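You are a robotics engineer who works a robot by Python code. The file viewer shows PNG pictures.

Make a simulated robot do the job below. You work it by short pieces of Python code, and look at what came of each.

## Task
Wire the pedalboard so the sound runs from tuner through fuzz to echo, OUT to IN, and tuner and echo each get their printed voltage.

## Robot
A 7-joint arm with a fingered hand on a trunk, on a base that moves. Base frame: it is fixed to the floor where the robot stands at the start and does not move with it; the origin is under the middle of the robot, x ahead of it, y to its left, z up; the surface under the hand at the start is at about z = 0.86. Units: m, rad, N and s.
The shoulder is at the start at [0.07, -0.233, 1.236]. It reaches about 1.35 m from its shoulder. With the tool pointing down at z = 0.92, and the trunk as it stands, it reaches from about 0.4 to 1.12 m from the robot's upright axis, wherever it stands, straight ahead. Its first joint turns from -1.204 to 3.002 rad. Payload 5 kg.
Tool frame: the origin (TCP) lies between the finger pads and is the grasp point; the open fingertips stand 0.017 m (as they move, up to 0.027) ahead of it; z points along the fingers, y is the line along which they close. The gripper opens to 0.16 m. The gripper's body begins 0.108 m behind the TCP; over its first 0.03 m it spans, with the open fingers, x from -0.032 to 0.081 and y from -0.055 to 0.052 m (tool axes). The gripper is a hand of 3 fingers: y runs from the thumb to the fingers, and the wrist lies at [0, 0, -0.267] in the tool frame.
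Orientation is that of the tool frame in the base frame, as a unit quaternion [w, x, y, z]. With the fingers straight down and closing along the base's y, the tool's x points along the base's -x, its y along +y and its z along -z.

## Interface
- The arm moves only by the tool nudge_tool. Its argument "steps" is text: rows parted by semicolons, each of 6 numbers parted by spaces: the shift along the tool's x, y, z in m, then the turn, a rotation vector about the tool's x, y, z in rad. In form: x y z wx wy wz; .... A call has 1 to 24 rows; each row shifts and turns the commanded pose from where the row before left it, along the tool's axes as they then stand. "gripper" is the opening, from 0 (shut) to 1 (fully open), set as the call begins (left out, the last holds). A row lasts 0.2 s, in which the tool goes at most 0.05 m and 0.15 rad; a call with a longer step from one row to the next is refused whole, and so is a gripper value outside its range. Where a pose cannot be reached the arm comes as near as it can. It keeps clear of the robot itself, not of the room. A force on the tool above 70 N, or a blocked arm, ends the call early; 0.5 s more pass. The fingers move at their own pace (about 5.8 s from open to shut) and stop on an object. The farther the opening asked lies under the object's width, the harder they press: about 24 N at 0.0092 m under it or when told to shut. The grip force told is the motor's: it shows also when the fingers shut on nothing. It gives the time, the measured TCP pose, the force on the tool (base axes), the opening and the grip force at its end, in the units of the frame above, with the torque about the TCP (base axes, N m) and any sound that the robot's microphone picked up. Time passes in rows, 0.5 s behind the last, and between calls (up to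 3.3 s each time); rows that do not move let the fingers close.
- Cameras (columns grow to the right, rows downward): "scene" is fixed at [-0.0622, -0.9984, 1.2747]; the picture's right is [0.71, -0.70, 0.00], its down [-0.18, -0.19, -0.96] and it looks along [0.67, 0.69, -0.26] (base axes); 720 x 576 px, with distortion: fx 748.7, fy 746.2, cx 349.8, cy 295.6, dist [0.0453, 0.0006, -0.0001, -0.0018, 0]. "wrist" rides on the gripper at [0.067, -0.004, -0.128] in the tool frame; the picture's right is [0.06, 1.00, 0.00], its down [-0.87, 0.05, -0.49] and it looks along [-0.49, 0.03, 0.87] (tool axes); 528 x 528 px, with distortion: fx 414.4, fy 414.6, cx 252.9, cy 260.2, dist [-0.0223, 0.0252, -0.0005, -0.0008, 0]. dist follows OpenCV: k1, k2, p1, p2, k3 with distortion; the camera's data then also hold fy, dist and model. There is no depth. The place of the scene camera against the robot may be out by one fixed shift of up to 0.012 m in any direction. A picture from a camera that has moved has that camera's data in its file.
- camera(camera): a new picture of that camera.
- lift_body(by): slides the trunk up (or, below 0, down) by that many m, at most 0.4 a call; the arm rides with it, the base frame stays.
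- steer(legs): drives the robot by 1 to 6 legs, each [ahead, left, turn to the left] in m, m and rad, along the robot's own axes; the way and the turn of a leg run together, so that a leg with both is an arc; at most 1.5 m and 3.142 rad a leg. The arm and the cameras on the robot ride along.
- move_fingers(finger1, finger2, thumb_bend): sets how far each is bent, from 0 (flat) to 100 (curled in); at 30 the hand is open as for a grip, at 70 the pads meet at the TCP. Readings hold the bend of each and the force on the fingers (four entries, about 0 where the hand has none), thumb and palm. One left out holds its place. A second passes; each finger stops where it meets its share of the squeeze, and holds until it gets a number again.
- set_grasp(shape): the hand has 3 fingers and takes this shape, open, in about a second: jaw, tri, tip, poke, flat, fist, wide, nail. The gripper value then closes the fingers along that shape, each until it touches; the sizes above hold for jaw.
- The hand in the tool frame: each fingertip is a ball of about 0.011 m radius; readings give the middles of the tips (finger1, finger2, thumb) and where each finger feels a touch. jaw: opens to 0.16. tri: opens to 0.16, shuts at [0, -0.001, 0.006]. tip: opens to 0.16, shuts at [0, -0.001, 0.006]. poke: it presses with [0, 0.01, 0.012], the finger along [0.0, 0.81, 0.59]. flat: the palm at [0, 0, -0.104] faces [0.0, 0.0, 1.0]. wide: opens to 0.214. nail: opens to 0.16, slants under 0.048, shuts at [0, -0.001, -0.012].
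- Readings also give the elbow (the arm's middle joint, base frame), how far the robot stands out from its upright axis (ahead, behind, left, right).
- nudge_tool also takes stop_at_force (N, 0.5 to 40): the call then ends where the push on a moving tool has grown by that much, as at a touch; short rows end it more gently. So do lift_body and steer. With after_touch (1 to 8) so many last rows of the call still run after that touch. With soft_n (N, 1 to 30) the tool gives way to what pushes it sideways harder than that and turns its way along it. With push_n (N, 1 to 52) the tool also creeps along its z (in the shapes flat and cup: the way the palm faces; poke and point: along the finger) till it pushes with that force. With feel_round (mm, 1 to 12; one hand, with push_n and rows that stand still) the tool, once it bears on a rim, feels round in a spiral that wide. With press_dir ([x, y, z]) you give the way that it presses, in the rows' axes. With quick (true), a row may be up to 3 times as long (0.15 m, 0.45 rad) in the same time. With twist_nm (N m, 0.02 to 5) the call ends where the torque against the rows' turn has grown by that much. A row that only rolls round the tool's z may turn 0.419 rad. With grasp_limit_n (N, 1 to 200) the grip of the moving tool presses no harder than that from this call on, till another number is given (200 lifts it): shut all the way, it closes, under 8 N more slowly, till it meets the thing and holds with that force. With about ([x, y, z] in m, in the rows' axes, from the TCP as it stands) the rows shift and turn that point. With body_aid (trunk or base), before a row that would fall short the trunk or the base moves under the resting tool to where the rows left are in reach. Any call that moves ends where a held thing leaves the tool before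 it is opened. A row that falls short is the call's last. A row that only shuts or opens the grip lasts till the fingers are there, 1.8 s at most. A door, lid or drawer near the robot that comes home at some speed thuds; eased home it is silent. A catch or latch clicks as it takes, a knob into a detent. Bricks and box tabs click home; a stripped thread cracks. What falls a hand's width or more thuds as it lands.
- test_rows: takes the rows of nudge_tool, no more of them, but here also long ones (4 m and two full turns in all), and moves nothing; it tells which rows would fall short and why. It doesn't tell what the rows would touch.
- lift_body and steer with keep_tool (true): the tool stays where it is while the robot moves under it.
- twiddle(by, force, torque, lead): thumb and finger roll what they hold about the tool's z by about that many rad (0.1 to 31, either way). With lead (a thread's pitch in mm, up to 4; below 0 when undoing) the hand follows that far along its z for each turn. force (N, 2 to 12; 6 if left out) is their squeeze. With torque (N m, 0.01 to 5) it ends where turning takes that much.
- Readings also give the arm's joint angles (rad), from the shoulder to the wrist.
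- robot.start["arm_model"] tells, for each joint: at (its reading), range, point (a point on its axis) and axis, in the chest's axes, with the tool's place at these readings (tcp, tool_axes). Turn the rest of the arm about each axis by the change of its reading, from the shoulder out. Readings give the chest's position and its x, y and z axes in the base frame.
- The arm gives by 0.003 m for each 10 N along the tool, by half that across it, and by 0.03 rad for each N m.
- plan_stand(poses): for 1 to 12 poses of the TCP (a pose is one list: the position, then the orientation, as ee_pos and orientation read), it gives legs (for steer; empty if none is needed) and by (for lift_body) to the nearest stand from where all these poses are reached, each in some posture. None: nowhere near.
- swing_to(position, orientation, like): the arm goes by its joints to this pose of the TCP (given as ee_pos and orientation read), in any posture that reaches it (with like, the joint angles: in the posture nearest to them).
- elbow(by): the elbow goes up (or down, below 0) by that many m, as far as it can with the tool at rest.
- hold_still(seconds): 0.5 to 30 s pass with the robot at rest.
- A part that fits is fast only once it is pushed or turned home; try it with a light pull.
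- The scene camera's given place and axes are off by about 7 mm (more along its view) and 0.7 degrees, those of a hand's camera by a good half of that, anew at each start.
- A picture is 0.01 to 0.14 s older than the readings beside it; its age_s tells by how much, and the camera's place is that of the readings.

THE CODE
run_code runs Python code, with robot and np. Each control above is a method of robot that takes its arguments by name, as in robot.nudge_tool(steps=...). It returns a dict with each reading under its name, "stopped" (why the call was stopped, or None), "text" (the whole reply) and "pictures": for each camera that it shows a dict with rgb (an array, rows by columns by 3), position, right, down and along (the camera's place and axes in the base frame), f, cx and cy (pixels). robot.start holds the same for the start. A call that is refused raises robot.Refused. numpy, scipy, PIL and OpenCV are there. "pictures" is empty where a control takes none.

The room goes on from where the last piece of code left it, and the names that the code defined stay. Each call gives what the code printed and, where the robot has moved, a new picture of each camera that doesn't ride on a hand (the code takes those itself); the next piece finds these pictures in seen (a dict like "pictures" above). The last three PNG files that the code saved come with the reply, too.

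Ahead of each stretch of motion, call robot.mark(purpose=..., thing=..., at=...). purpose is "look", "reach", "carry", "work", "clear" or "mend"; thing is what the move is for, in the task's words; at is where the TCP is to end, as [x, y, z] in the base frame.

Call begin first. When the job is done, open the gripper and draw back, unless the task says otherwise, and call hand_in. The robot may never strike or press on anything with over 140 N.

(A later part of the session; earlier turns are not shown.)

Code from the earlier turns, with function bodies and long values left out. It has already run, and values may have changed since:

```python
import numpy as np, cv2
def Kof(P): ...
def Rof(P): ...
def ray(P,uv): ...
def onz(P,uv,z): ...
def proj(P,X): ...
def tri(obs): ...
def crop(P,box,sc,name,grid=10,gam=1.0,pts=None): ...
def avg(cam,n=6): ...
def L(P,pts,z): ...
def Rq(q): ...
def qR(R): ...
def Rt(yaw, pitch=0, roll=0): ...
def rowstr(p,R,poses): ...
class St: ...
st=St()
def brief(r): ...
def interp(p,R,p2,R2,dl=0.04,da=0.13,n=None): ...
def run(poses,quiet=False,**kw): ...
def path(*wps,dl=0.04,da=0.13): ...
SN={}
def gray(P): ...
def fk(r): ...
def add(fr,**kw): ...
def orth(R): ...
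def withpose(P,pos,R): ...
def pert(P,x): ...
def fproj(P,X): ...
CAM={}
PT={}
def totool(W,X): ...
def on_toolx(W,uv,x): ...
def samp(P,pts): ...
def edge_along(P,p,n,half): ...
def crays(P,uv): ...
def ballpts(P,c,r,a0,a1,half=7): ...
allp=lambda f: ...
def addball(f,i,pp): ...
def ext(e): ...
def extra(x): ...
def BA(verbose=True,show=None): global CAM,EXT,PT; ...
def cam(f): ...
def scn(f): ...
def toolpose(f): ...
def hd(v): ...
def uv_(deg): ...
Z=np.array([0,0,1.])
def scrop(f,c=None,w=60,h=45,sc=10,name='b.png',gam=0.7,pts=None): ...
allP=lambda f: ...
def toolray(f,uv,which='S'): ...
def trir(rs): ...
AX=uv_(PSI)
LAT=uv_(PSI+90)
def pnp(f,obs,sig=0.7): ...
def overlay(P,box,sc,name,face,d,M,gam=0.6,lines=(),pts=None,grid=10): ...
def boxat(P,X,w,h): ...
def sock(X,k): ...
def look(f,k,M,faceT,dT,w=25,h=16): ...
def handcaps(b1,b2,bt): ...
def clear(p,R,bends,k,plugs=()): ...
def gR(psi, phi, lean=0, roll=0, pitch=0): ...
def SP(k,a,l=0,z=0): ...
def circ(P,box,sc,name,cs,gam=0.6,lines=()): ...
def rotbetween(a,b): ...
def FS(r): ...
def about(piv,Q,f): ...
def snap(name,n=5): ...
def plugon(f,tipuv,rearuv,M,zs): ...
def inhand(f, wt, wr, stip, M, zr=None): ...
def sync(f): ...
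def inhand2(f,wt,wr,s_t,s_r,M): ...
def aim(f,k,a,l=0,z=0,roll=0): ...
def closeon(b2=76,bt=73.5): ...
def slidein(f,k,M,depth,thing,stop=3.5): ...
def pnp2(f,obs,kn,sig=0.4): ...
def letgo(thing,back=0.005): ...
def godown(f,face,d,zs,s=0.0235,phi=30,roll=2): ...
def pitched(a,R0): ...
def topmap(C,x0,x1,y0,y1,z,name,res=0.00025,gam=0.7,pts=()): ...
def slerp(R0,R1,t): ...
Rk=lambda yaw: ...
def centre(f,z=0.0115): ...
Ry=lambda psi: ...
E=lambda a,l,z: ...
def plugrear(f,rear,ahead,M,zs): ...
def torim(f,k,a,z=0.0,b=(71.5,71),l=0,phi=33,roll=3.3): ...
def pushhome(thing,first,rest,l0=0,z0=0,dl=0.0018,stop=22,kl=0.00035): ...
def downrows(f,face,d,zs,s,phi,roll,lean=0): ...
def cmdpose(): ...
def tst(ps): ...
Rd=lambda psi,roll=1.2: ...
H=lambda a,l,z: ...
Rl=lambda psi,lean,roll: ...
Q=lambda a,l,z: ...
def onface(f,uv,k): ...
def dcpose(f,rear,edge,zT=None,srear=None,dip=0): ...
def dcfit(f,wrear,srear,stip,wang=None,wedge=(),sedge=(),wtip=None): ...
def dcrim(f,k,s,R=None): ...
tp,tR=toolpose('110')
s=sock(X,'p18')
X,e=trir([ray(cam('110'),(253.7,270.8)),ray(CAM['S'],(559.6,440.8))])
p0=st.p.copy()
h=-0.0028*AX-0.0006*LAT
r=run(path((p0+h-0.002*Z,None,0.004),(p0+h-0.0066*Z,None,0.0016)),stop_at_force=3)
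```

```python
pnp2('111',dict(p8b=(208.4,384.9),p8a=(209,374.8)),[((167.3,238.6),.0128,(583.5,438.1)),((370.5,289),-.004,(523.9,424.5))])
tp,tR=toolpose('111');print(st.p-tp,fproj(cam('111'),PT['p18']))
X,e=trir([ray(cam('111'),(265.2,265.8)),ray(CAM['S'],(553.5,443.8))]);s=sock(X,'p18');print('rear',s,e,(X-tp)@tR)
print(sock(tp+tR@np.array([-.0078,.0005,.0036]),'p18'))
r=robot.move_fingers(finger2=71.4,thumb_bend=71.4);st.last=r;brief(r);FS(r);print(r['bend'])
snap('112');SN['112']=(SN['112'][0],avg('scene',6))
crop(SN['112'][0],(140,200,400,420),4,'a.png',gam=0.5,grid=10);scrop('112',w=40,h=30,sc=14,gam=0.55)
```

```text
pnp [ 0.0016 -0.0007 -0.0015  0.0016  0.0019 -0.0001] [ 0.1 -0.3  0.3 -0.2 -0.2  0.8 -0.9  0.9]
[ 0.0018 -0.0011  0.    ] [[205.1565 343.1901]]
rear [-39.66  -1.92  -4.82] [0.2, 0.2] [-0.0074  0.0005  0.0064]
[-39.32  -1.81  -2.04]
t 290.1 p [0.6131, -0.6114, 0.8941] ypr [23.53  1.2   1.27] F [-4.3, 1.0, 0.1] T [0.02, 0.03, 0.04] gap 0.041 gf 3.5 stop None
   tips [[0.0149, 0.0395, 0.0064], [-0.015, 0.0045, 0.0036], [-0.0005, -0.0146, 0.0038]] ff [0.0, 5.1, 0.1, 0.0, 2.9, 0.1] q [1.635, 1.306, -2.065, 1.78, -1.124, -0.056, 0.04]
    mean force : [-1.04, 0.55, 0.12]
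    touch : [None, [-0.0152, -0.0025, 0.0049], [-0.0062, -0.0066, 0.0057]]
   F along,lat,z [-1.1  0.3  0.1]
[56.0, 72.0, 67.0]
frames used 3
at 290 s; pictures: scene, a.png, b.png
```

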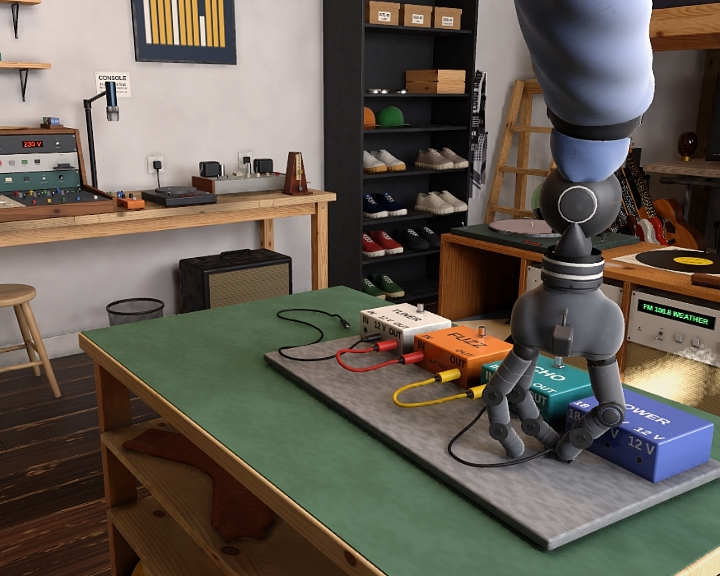

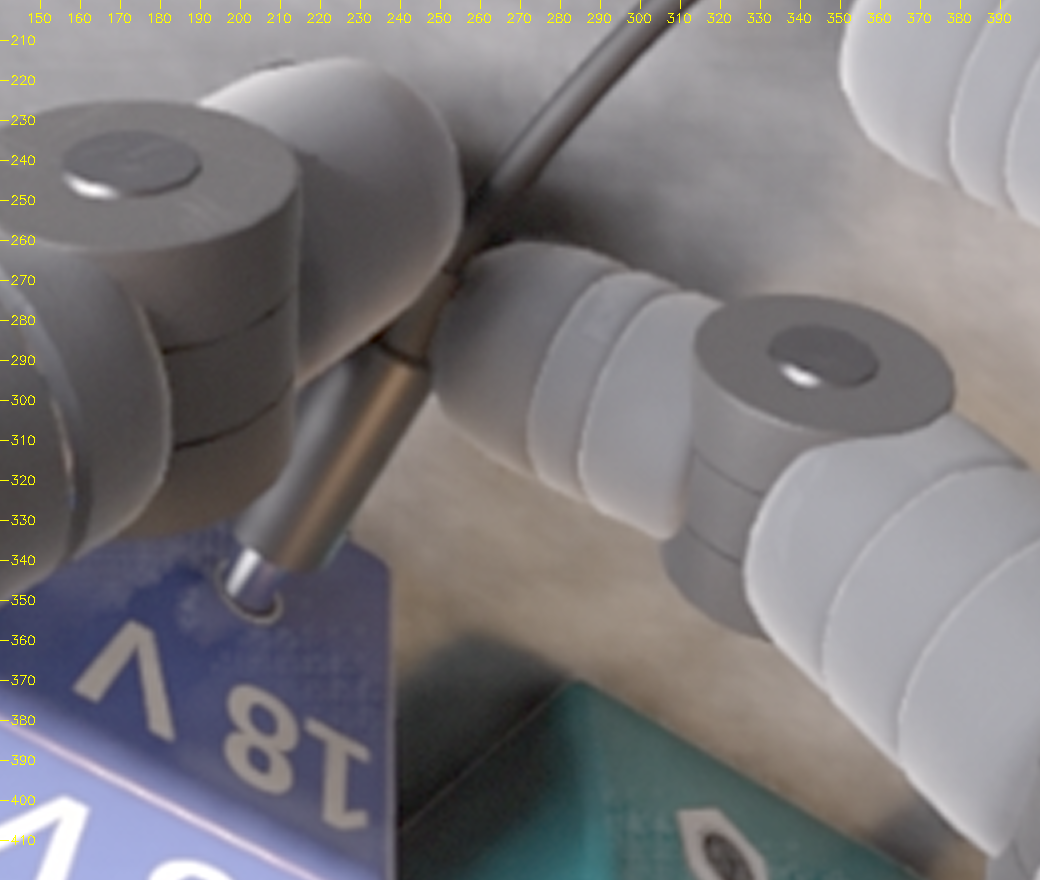

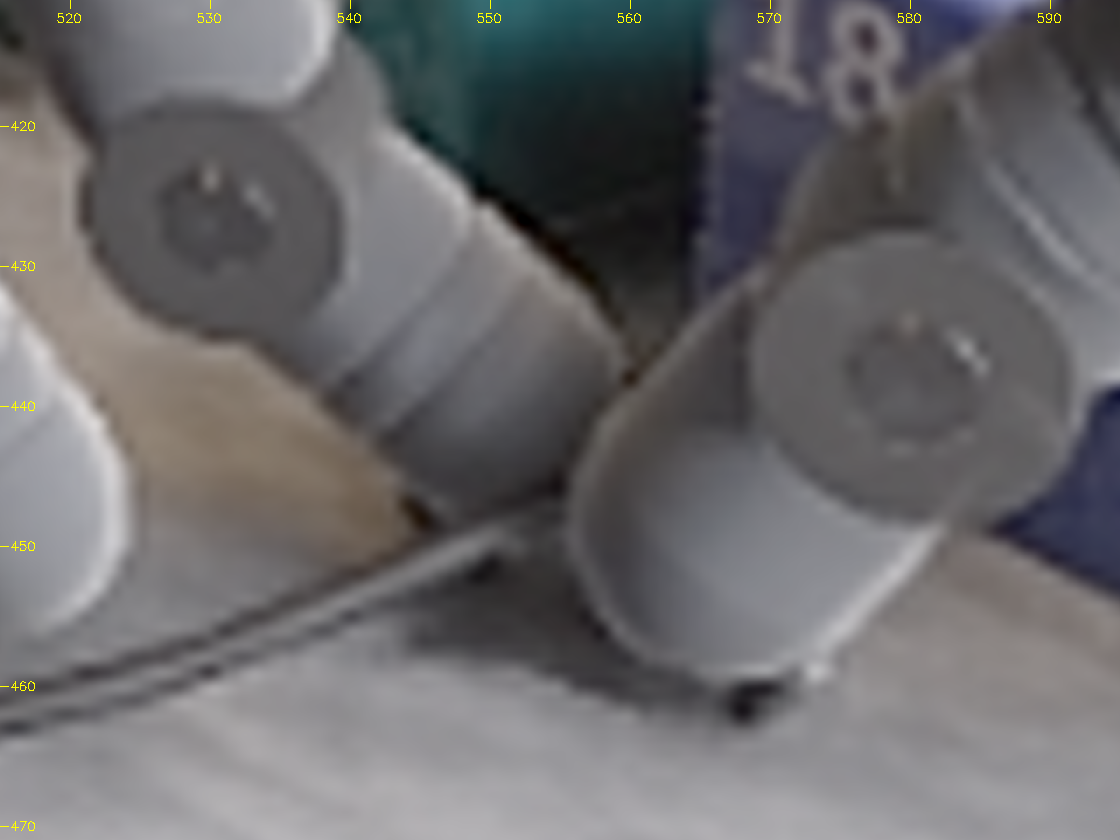

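```python
r=robot.hold_still(seconds=0.5);st.last=r;brief(r);FS(r);print(r['bend'])
snap('113');SN['113']=(SN['113'][0],avg('scene',6))
crop(SN['113'][0],(140,200,400,420),4,'a.png',gam=0.5,grid=10);scrop('113',w=40,h=30,sc=14,gam=0.55)
```

```text
t 290.6 p [0.6131, -0.6114, 0.8938] ypr [23.53  1.07  1.18] F [-4.8, -0.1, -0.3] T [0.0, 0.05, 0.05] gap 0.0411 gf 4.5 stop None
   tips [[0.0149, 0.0395, 0.0064], [-0.015, 0.0045, 0.0036], [-0.0005, -0.0146, 0.0038]] ff [0.0, 5.3, 0.0, 0.0, 3.1, 0.0] q [1.635, 1.306, -2.065, 1.778, -1.124, -0.054, 0.04]
    mean force : [-4.89, 1.52, -0.2]
    touch : [None, [-0.0155, -0.0031, 0.0047], [-0.0062, -0.0073, 0.0061]]
   F along,lat,z [-5.1  0.5 -0.2]
[56.0, 72.0, 67.0]
at 291 s; pictures: scene, a.png, b.png
```

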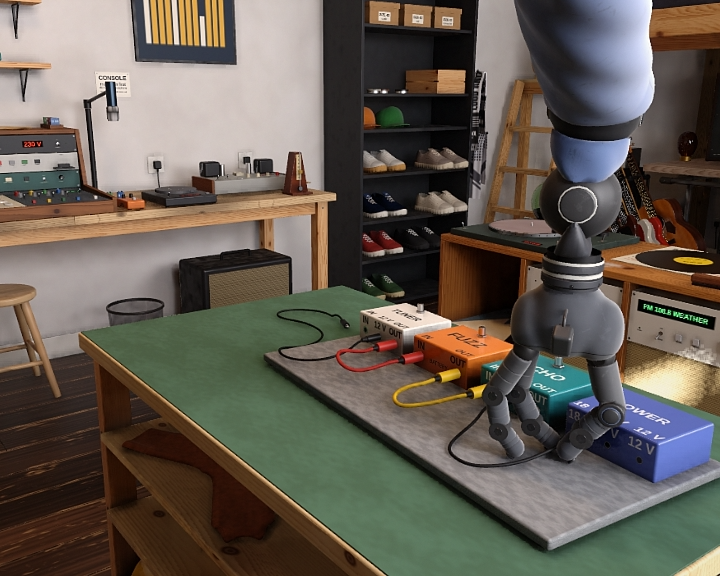

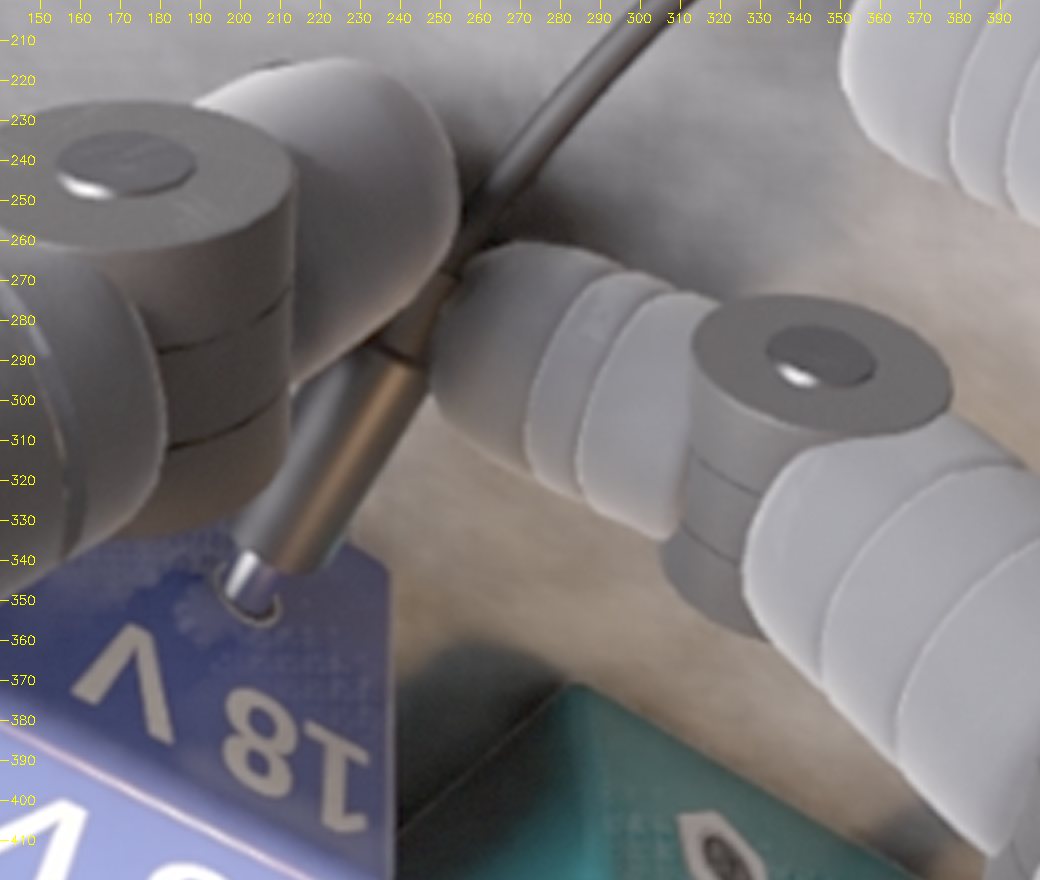

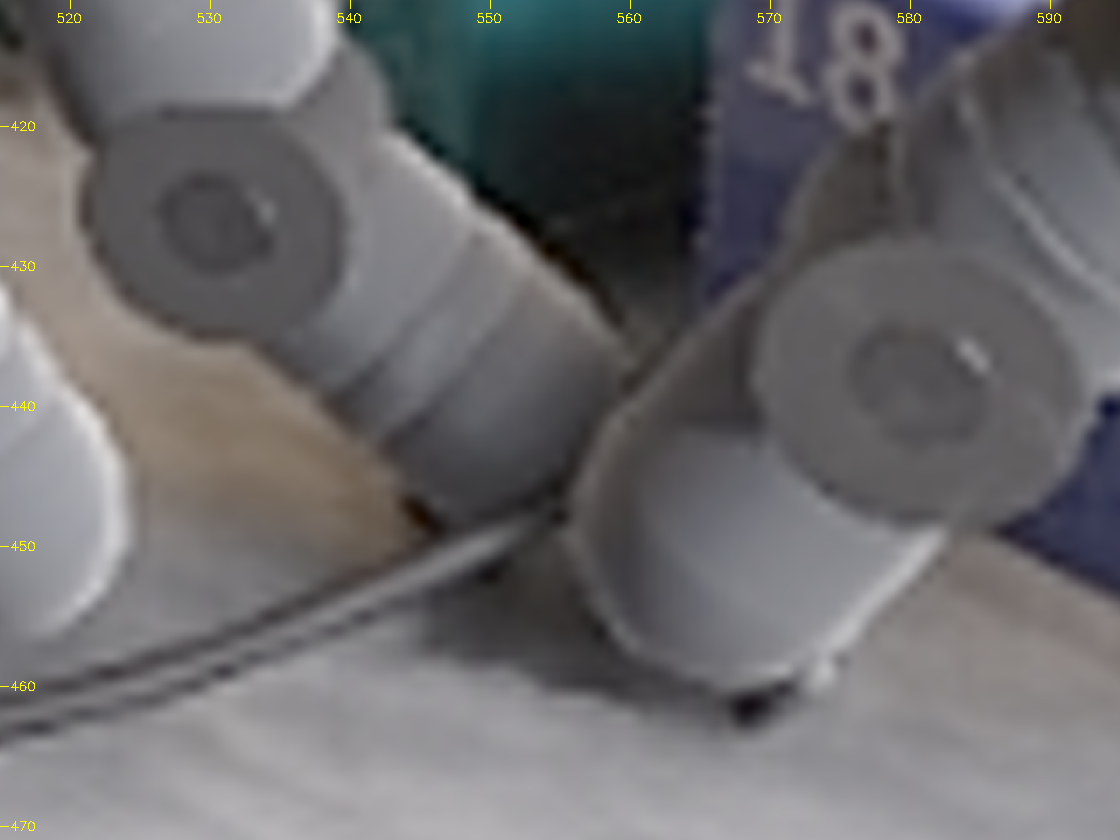

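```python
pnp2('113',dict(p18=(202.3,349),p8b=(205,391.5)),[((171.4,240.8),.0128,(580.7,438.6)),((345,289),-.004,(530.2,426.8))])
tp,tR=toolpose('113');EO=np.array(st.last['ee_pos'])-tp;print(EO,st.p-tp)
def pin_(r,k='p18'):
    t=r.get('touch');R=Rq(r['orientation']);T=np.array(r['fingertips'])
    o=[sock(np.array(r['ee_pos'])-EO+R@T[1:].mean(0),k)]
    if t and t[1] and t[2]: o.append(sock(np.array(r['ee_pos'])-EO+R@np.mean([t[1],t[2]],0),k))
    print('   pinch',o,r['bend'],r['fingertips'][1:],r['finger forces'],r.get('heard'));return o[-1]
s=pin_(st.last)
X=onz(cam('113'),(251,267),PT['p18'][2]-0.0052);print('rear',sock(X,'p18'))
robot.mark(purpose='work',thing='short power lead',at=(st.p+0.009*AX+0.006*LAT+0.0045*Z).tolist())
r=run(path((st.p+0.0045*LAT+0.004*Z,None,0.0025)),quiet=True);FS(r);s=pin_(r);print(r.get('touch'))
snap('114');SN['114']=(SN['114'][0],avg('scene',6))
crop(SN['114'][0],(140,200,400,420),4,'a.png',gam=0.5,grid=10);scrop('114',w=40,h=30,sc=14,gam=0.55)
```

```text
pnp [ 0.0015 -0.0011 -0.0013  0.0015  0.0005  0.0007] [-0.6  0.1  0.4 -0.5  0.4  0.4  0.1  0.9]
[ 0.0011 -0.0001 -0.0003] [ 0.004  -0.0014  0.0013]
   pinch [array([-38.29,  -6.59,  -3.52]), array([-35.66,  -4.88,  -5.16])] [56.0, 72.0, 67.0] [[-0.015, 0.0045, 0.0036], [-0.0005, -0.0146, 0.0038]] [0.0, 5.3, 0.0, 0.0, 3.1, 0.0] None
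rear [-38.49  -6.37  -5.2 ]
   F along,lat,z [-4.1  0.3  0.1]
   pinch [array([-36.22,  -5.29,   2.15]), array([-35.16,  -3.52,   0.31])] [56.0, 73.0, 67.0] [[-0.0153, 0.0036, 0.0021], [-0.0004, -0.0167, 0.0045]] [0.0, 4.6, 0.0, 0.1, 4.0, 0.0] None
[None, [-0.0131, -0.0035, 0.006], [-0.0063, -0.008, 0.0044]]
at 292 s; pictures: scene, a.png, b.png
```

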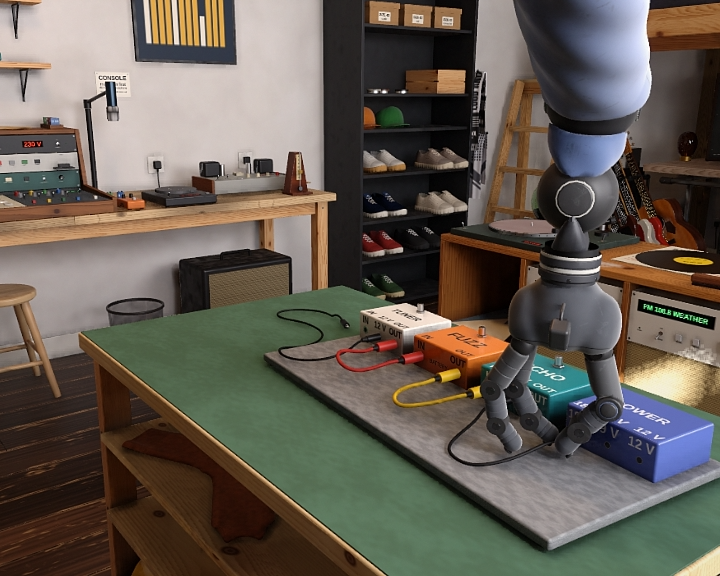

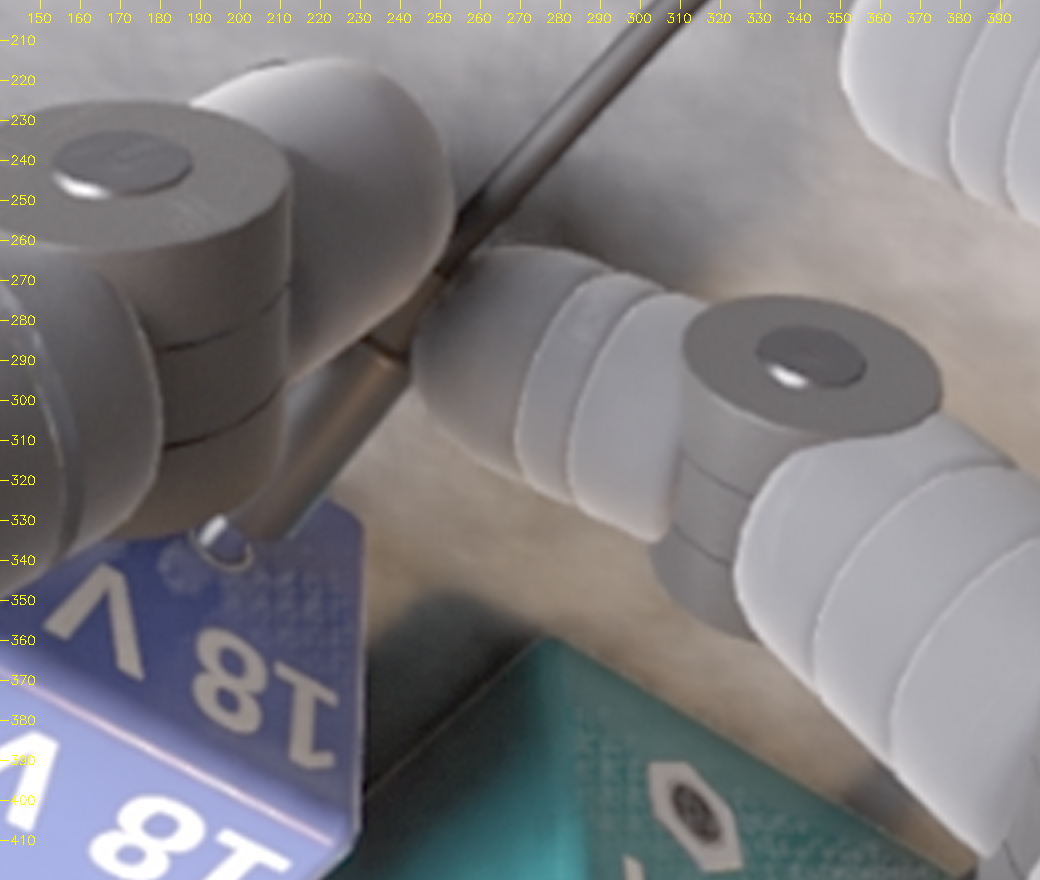

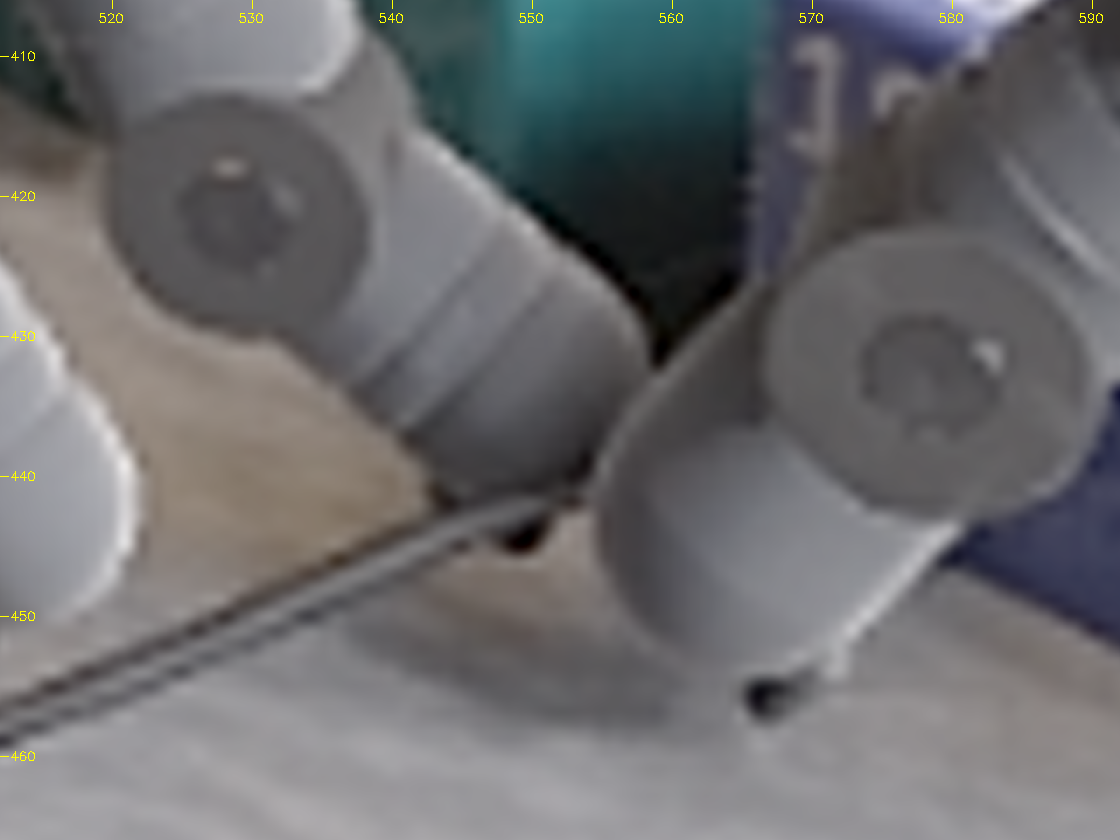

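```python
pnp2('114',dict(p8b=(196.8,375.8),p8a=(197.7,366)),[((170.7,240.8),.0128,(578.4,432.8)),((342.8,289),-.004,(528.9,421.4))])
tp,tR=toolpose('114');EO=np.array(st.last['ee_pos'])-tp;print(EO,st.p-tp)
s=pin_(st.last)
X=onz(cam('114'),(247.5,267),PT['p18'][2]+s[2]/1000);sr=sock(X,'p18');print('rear',sr)
off=np.clip(-sr[1]/1000+0.001,0,0.005)*LAT+np.clip(-s[2]/1000-0.0003,-.0015,.0015)*Z;print(off@LAT,off[2])
p0=st.p.copy()
r=run(path((p0+off+0.0005*AX,None,0.0025),(p0+off+0.0005*LAT+0.008*AX,None,0.0026)),quiet=True,stop_at_force=12);FS(r);s=pin_(r);print(r.get('touch'),r['stopped'])
snap('115');SN['115']=(SN['115'][0],avg('scene',4))
crop(SN['115'][0],(140,200,400,420),4,'a.png',gam=0.5,grid=10);scrop('115',w=40,h=30,sc=14,gam=0.55)
```

```text
pnp [ 0.0013  0.0002 -0.0015  0.0008  0.0017  0.0001] [ 0.1 -0.4  0.3 -0.  -0.   0.5 -1.   1. ]
[ 0.0016 -0.0019  0.0001] [ 0.0039 -0.001   0.0004]
   pinch [array([-37.17,  -3.59,   1.66]), array([-36.11,  -1.82,  -0.18])] [56.0, 73.0, 67.0] [[-0.0153, 0.0036, 0.0021], [-0.0004, -0.0167, 0.0045]] [0.0, 4.6, 0.0, 0.1, 4.0, 0.0] None
rear [-37.62  -3.26  -0.18]
0.004259999999999999 -0.00011999999999999999
   F along,lat,z [-2.  -1.5  0.1]
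   pinch [array([-31.37,   2.55,   0.96]), array([-28.98,   3.47,  -0.25])] [56.0, 71.0, 67.0] [[-0.0142, 0.0091, 0.0048], [-0.0006, -0.0152, 0.0034]] [0.0, 2.0, 0.0, 0.0, 3.0, 0.0] None
[None, [-0.0129, 0.001, 0.0055], [-0.0068, -0.0084, 0.0052]] stopped in row 5: the held thing left the tool; the commanded pose is now the measured one
frames used 3
at 294 s; pictures: scene, a.png, b.png
```

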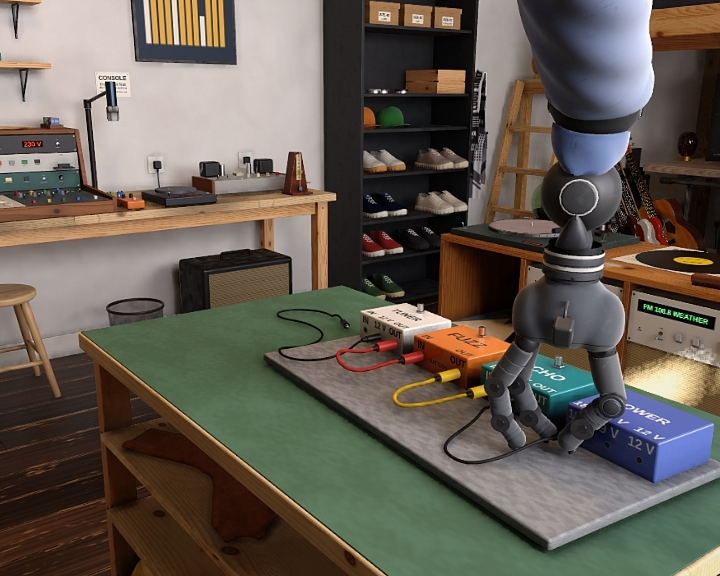

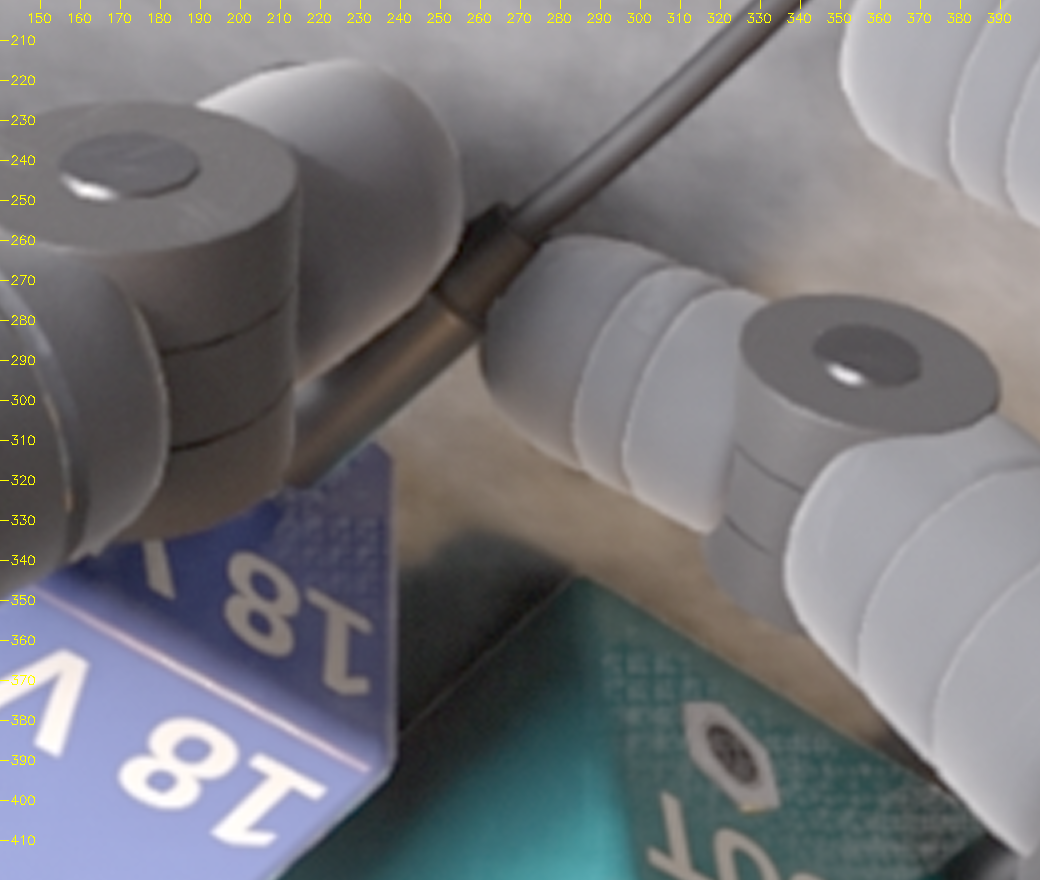

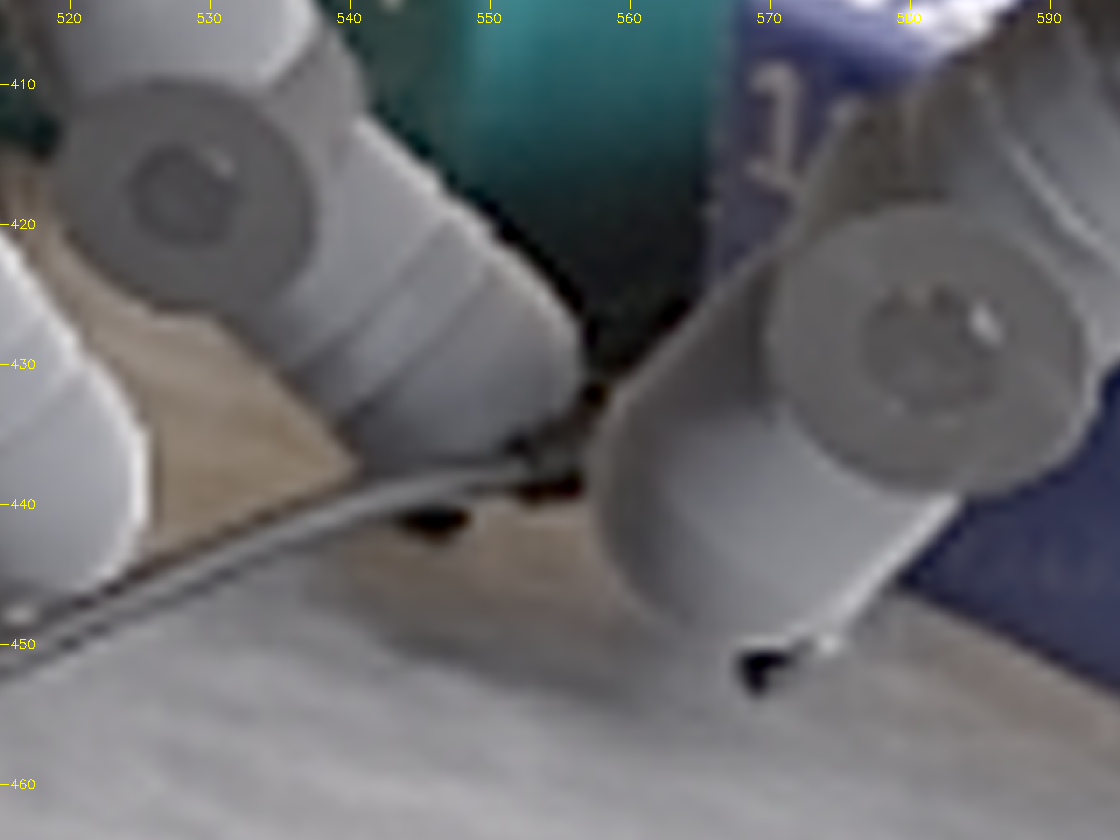

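```python
pnp2('115',dict(p8b=(205.1,356.8),p8a=(205.9,347.3)),[((172.3,241),.0128,(581.4,428.9)),((356.8,289),-.004,(528.1,418))])
tp,tR=toolpose('115');EO=np.array(st.last['ee_pos'])-tp;print(EO,st.p-tp,cmdpose()[0]-st.p)
s=pin_(st.last)
X,e=trir([ray(cam('115'),(270.8,256)),ray(CAM['S'],(552.2,437.5))]);s=sock(X,'p18');print('rear',s,e,(X-tp)@tR)
X=onz(cam('115'),(253.5,275),PT['p18'][2]+s[2]/1000);print('rim',sock(X,'p18'))
T=np.array(st.last['fingertips']);print([sock(tp+tR@t,'p18') for t in T])
crop(SN['115'][0],(180,230,300,380),7,'a.png',gam=0.5,grid=10,pts=fproj(cam('115'),np.array([SP('p18',a) for a in(0,-6,-30,-38.5)]+[PT['p8a'],PT['p8b']])))
```

```text
pnp [ 0.0022 -0.0003 -0.0011  0.0009  0.0015 -0.0004] [ 0.1 -0.3  0.1  0.   0.1  0.9 -0.3  0. ]
[ 0.0016 -0.001  -0.0007] [ 0.0016 -0.001  -0.0007] [-0.0003  0.0001  0.0012]
   pinch [array([-31.11,   1.68,   1.86]), array([-28.72,   2.59,   0.65])] [56.0, 71.0, 67.0] [[-0.0142, 0.0091, 0.0048], [-0.0006, -0.0152, 0.0034]] [0.0, 2.0, 0.0, 0.0, 3.0, 0.0] None
rear [-37.51   3.05   0.2 ] [0.3, 0.3] [-0.0029  0.0017  0.0057]
rim [-27.63   3.4    0.2 ]
[array([-73.8 ,  23.76,   0.03]), array([-32.53,  15.54,   1.53]), array([-29.71, -12.2 ,   2.13])]
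at 294 s; pictures: scene, a.png
```

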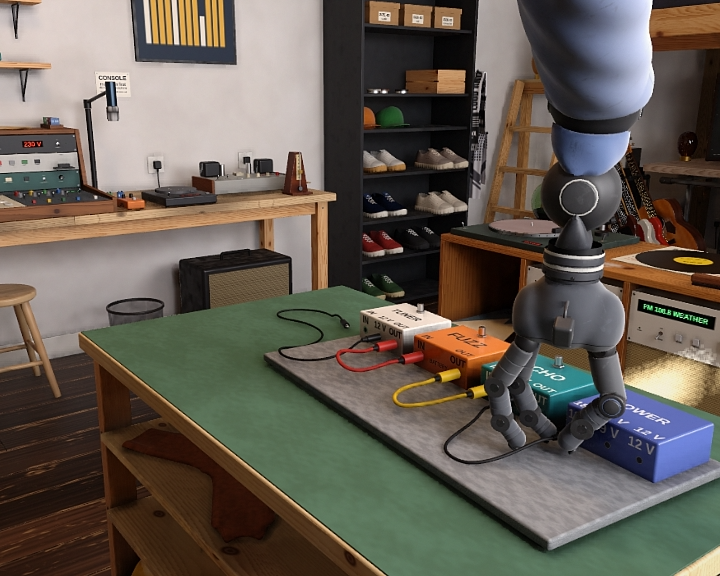

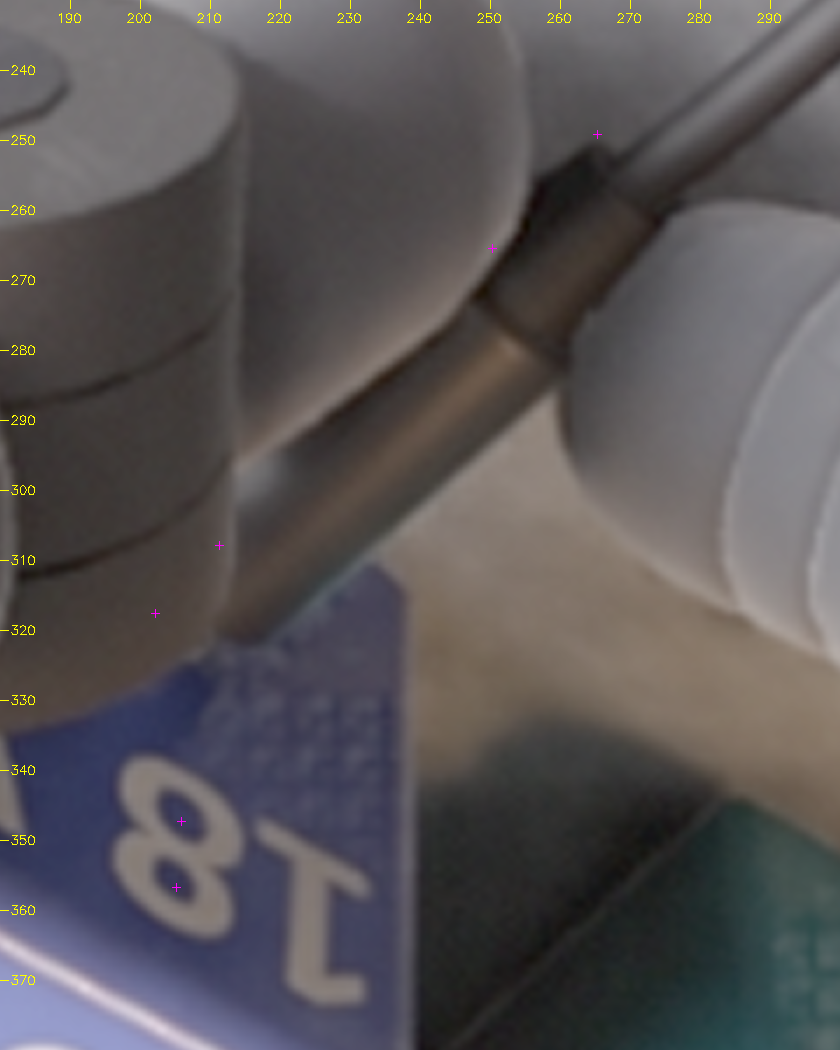

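```python
r=robot.move_fingers(finger2=73,thumb_bend=72.5);st.last=r;brief(r);FS(r);s=pin_(r)
```

```text
t 295.2 p [0.6205, -0.6081, 0.8989] ypr [23.42  1.09  1.3 ] F [-8.0, 0.7, -0.4] T [-0.01, 0.02, -0.05] gap 0.0359 gf 9.4 stop None
   tips [[0.0149, 0.0395, 0.0064], [-0.0148, 0.0086, 0.0039], [0.0007, -0.0083, 0.0017]] ff [0.0, 6.7, 0.0, 0.0, 11.2, 0.0] q [1.635, 1.292, -2.053, 1.773, -1.134, -0.051, 0.052]
    mean force : [-2.98, -2.13, 1.19]
    touch : [None, [-0.0122, 0.0012, 0.0062], [-0.0081, -0.0072, 0.0046]]
   F along,lat,z [-2.5 -2.7  1.2]
   pinch [array([-35.95,   2.78,   2.99]), array([-31.6 ,   2.06,   0.38])] [56.0, 71.0, 69.0] [[-0.0148, 0.0086, 0.0039], [0.0007, -0.0083, 0.0017]] [0.0, 6.7, 0.0, 0.0, 11.2, 0.0] None
at 295 s; pictures: scene
```

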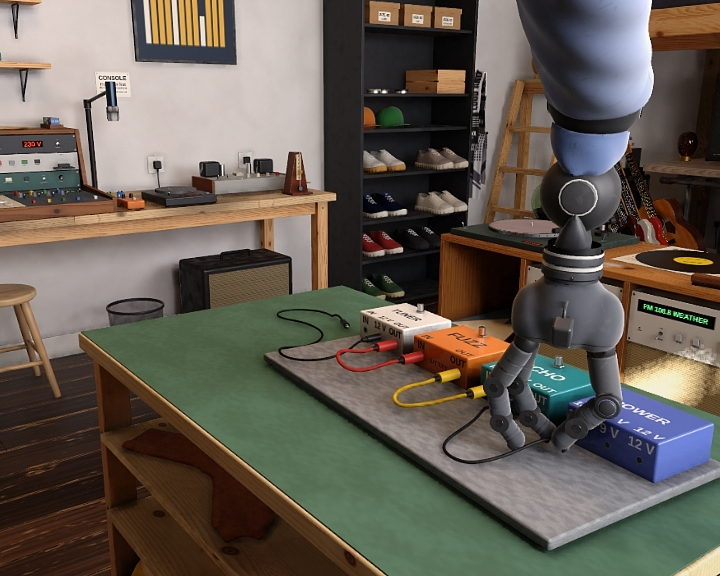

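```python
p0=st.p.copy();off=-0.0022*LAT-0.0004*Z
robot.mark(purpose='work',thing='short power lead',at=(p0+off+0.006*AX).tolist())
r=run(path((p0+off+0.001*AX,None,0.0026),(p0+off+0.006*AX,None,0.0017)),quiet=True,stop_at_force=12);FS(r);s=pin_(r);print(r.get('touch'),r['stopped'],r['ee_pos'])
snap('116');SN['116']=(SN['116'][0],avg('scene',4))
crop(SN['116'][0],(140,200,400,420),4,'a.png',gam=0.5,grid=10);scrop('116',w=40,h=30,sc=14,gam=0.55)
```

```text
F along,lat,z [-18.4  -2.1   4.6]
   pinch [array([-34.3 ,   0.51,   1.53]), array([-28.95,   1.08,  -1.72])] [56.0, 71.0, 70.0] [[-0.0148, 0.0086, 0.0039], [0.0006, -0.0075, 0.0036]] [0.0, 11.0, 0.0, 0.0, 13.6, 0.0] None
[None, [-0.0151, 0.0015, 0.0069], [-0.0084, -0.0058, 0.0071]] None [0.6218, -0.6111, 0.8984]
frames used 4
at 297 s; pictures: scene, a.png, b.png
```

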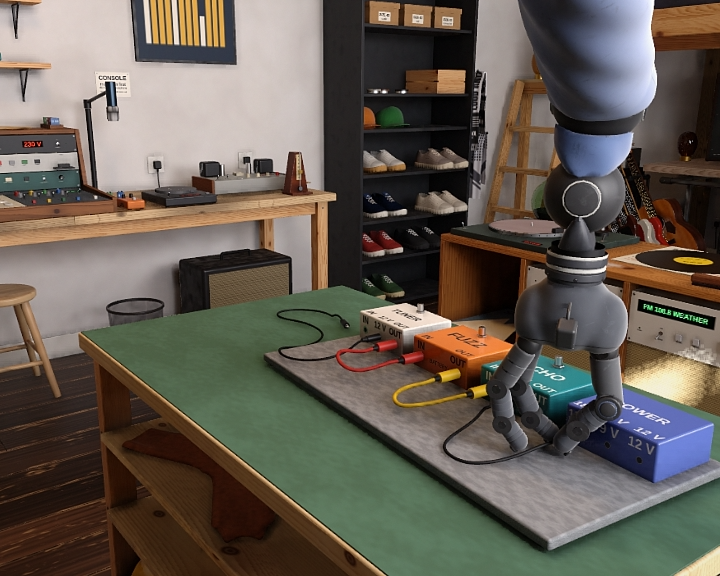

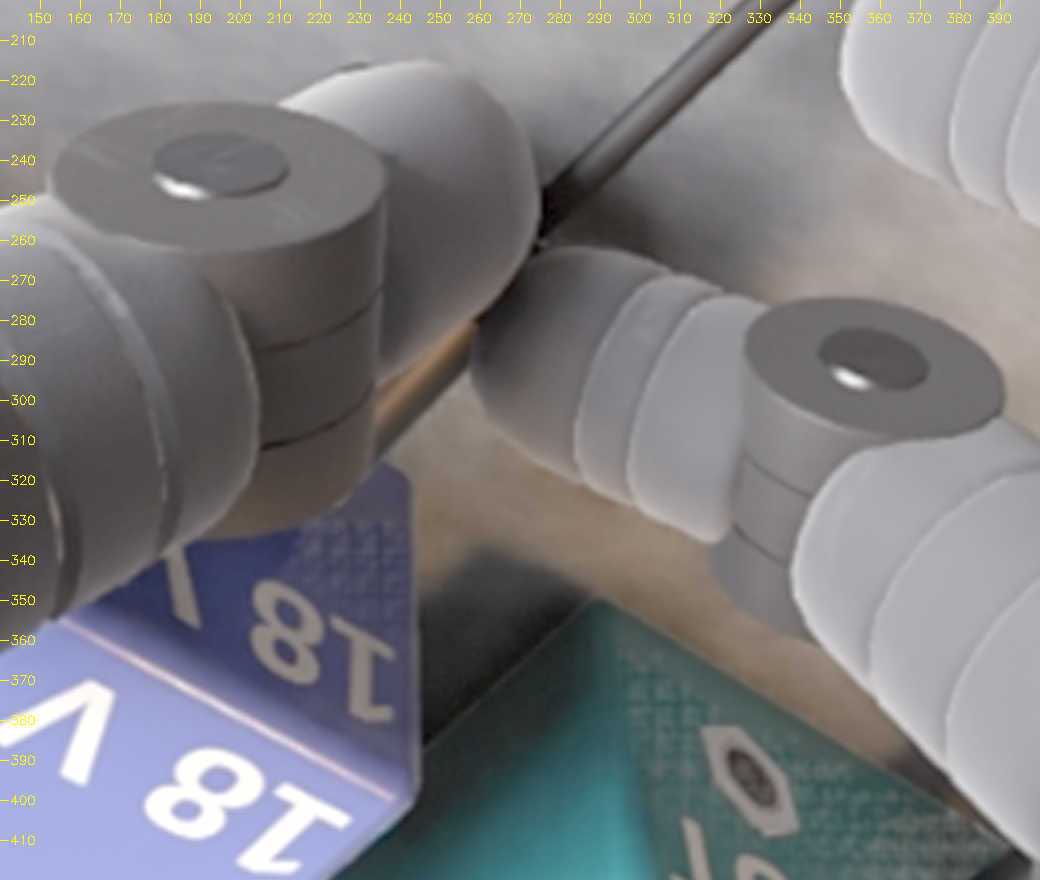

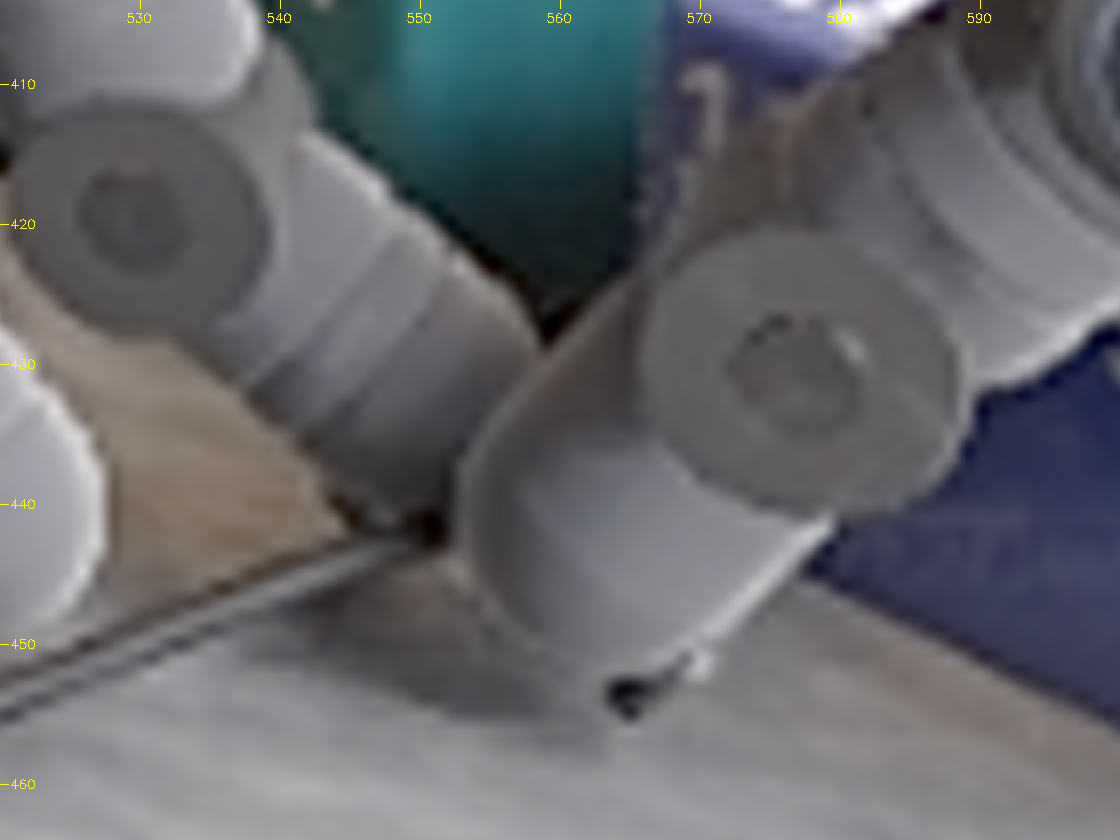

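```python
pnp2('116',dict(p8b=(211.4,364),p8a=(212.2,354.4)),[((195.2,240.8),.0128,(577.1,430.8)),((358.2,289.5),-.004,(529.7,419.6))])
tp,tR=toolpose('116');EO=np.array(st.last['ee_pos'])-tp;print(EO,st.p-tp)
s=pin_(st.last)
r=run(path((st.p+0.0026*Z-0.0006*LAT+0.0005*AX,None,0.0014)),quiet=True);FS(r);s=pin_(r);print(r.get('touch'),r['stopped'],r['ee_pos'])
snap('117');SN['117']=(SN['117'][0],avg('scene',4))
crop(SN['117'][0],(140,200,400,420),4,'a.png',gam=0.5,grid=10);scrop('117',w=40,h=30,sc=14,gam=0.55)
```

```text
pnp [ 0.001  -0.0011 -0.0008  0.0013  0.0007  0.0002] [ 0.3 -0.3 -0.2 -0.   0.3  0.5 -0.6  0.3]
[ 0.0011 -0.0016 -0.0004] [ 0.0081 -0.0012 -0.0001]
   pinch [array([-33.9 ,   1.16,   1.19]), array([-28.55,   1.74,  -2.06])] [56.0, 71.0, 70.0] [[-0.0148, 0.0086, 0.0039], [0.0006, -0.0075, 0.0036]] [0.0, 11.0, 0.0, 0.0, 13.6, 0.0] None
   F along,lat,z [-18.9  -2.    0.1]
   pinch [array([-34.33,   2.27,   1.98]), array([-29.45,   2.63,  -1.28])] [56.0, 71.0, 70.0] [[-0.0146, 0.0091, 0.0029], [0.0006, -0.0075, 0.0036]] [0.0, 10.1, 0.1, 0.0, 13.0, 0.0] None
[None, [-0.0145, 0.002, 0.0061], [-0.0078, -0.0056, 0.0069]] None [0.6218, -0.6101, 0.8987]
frames used 4
at 297 s; pictures: scene, a.png, b.png
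```

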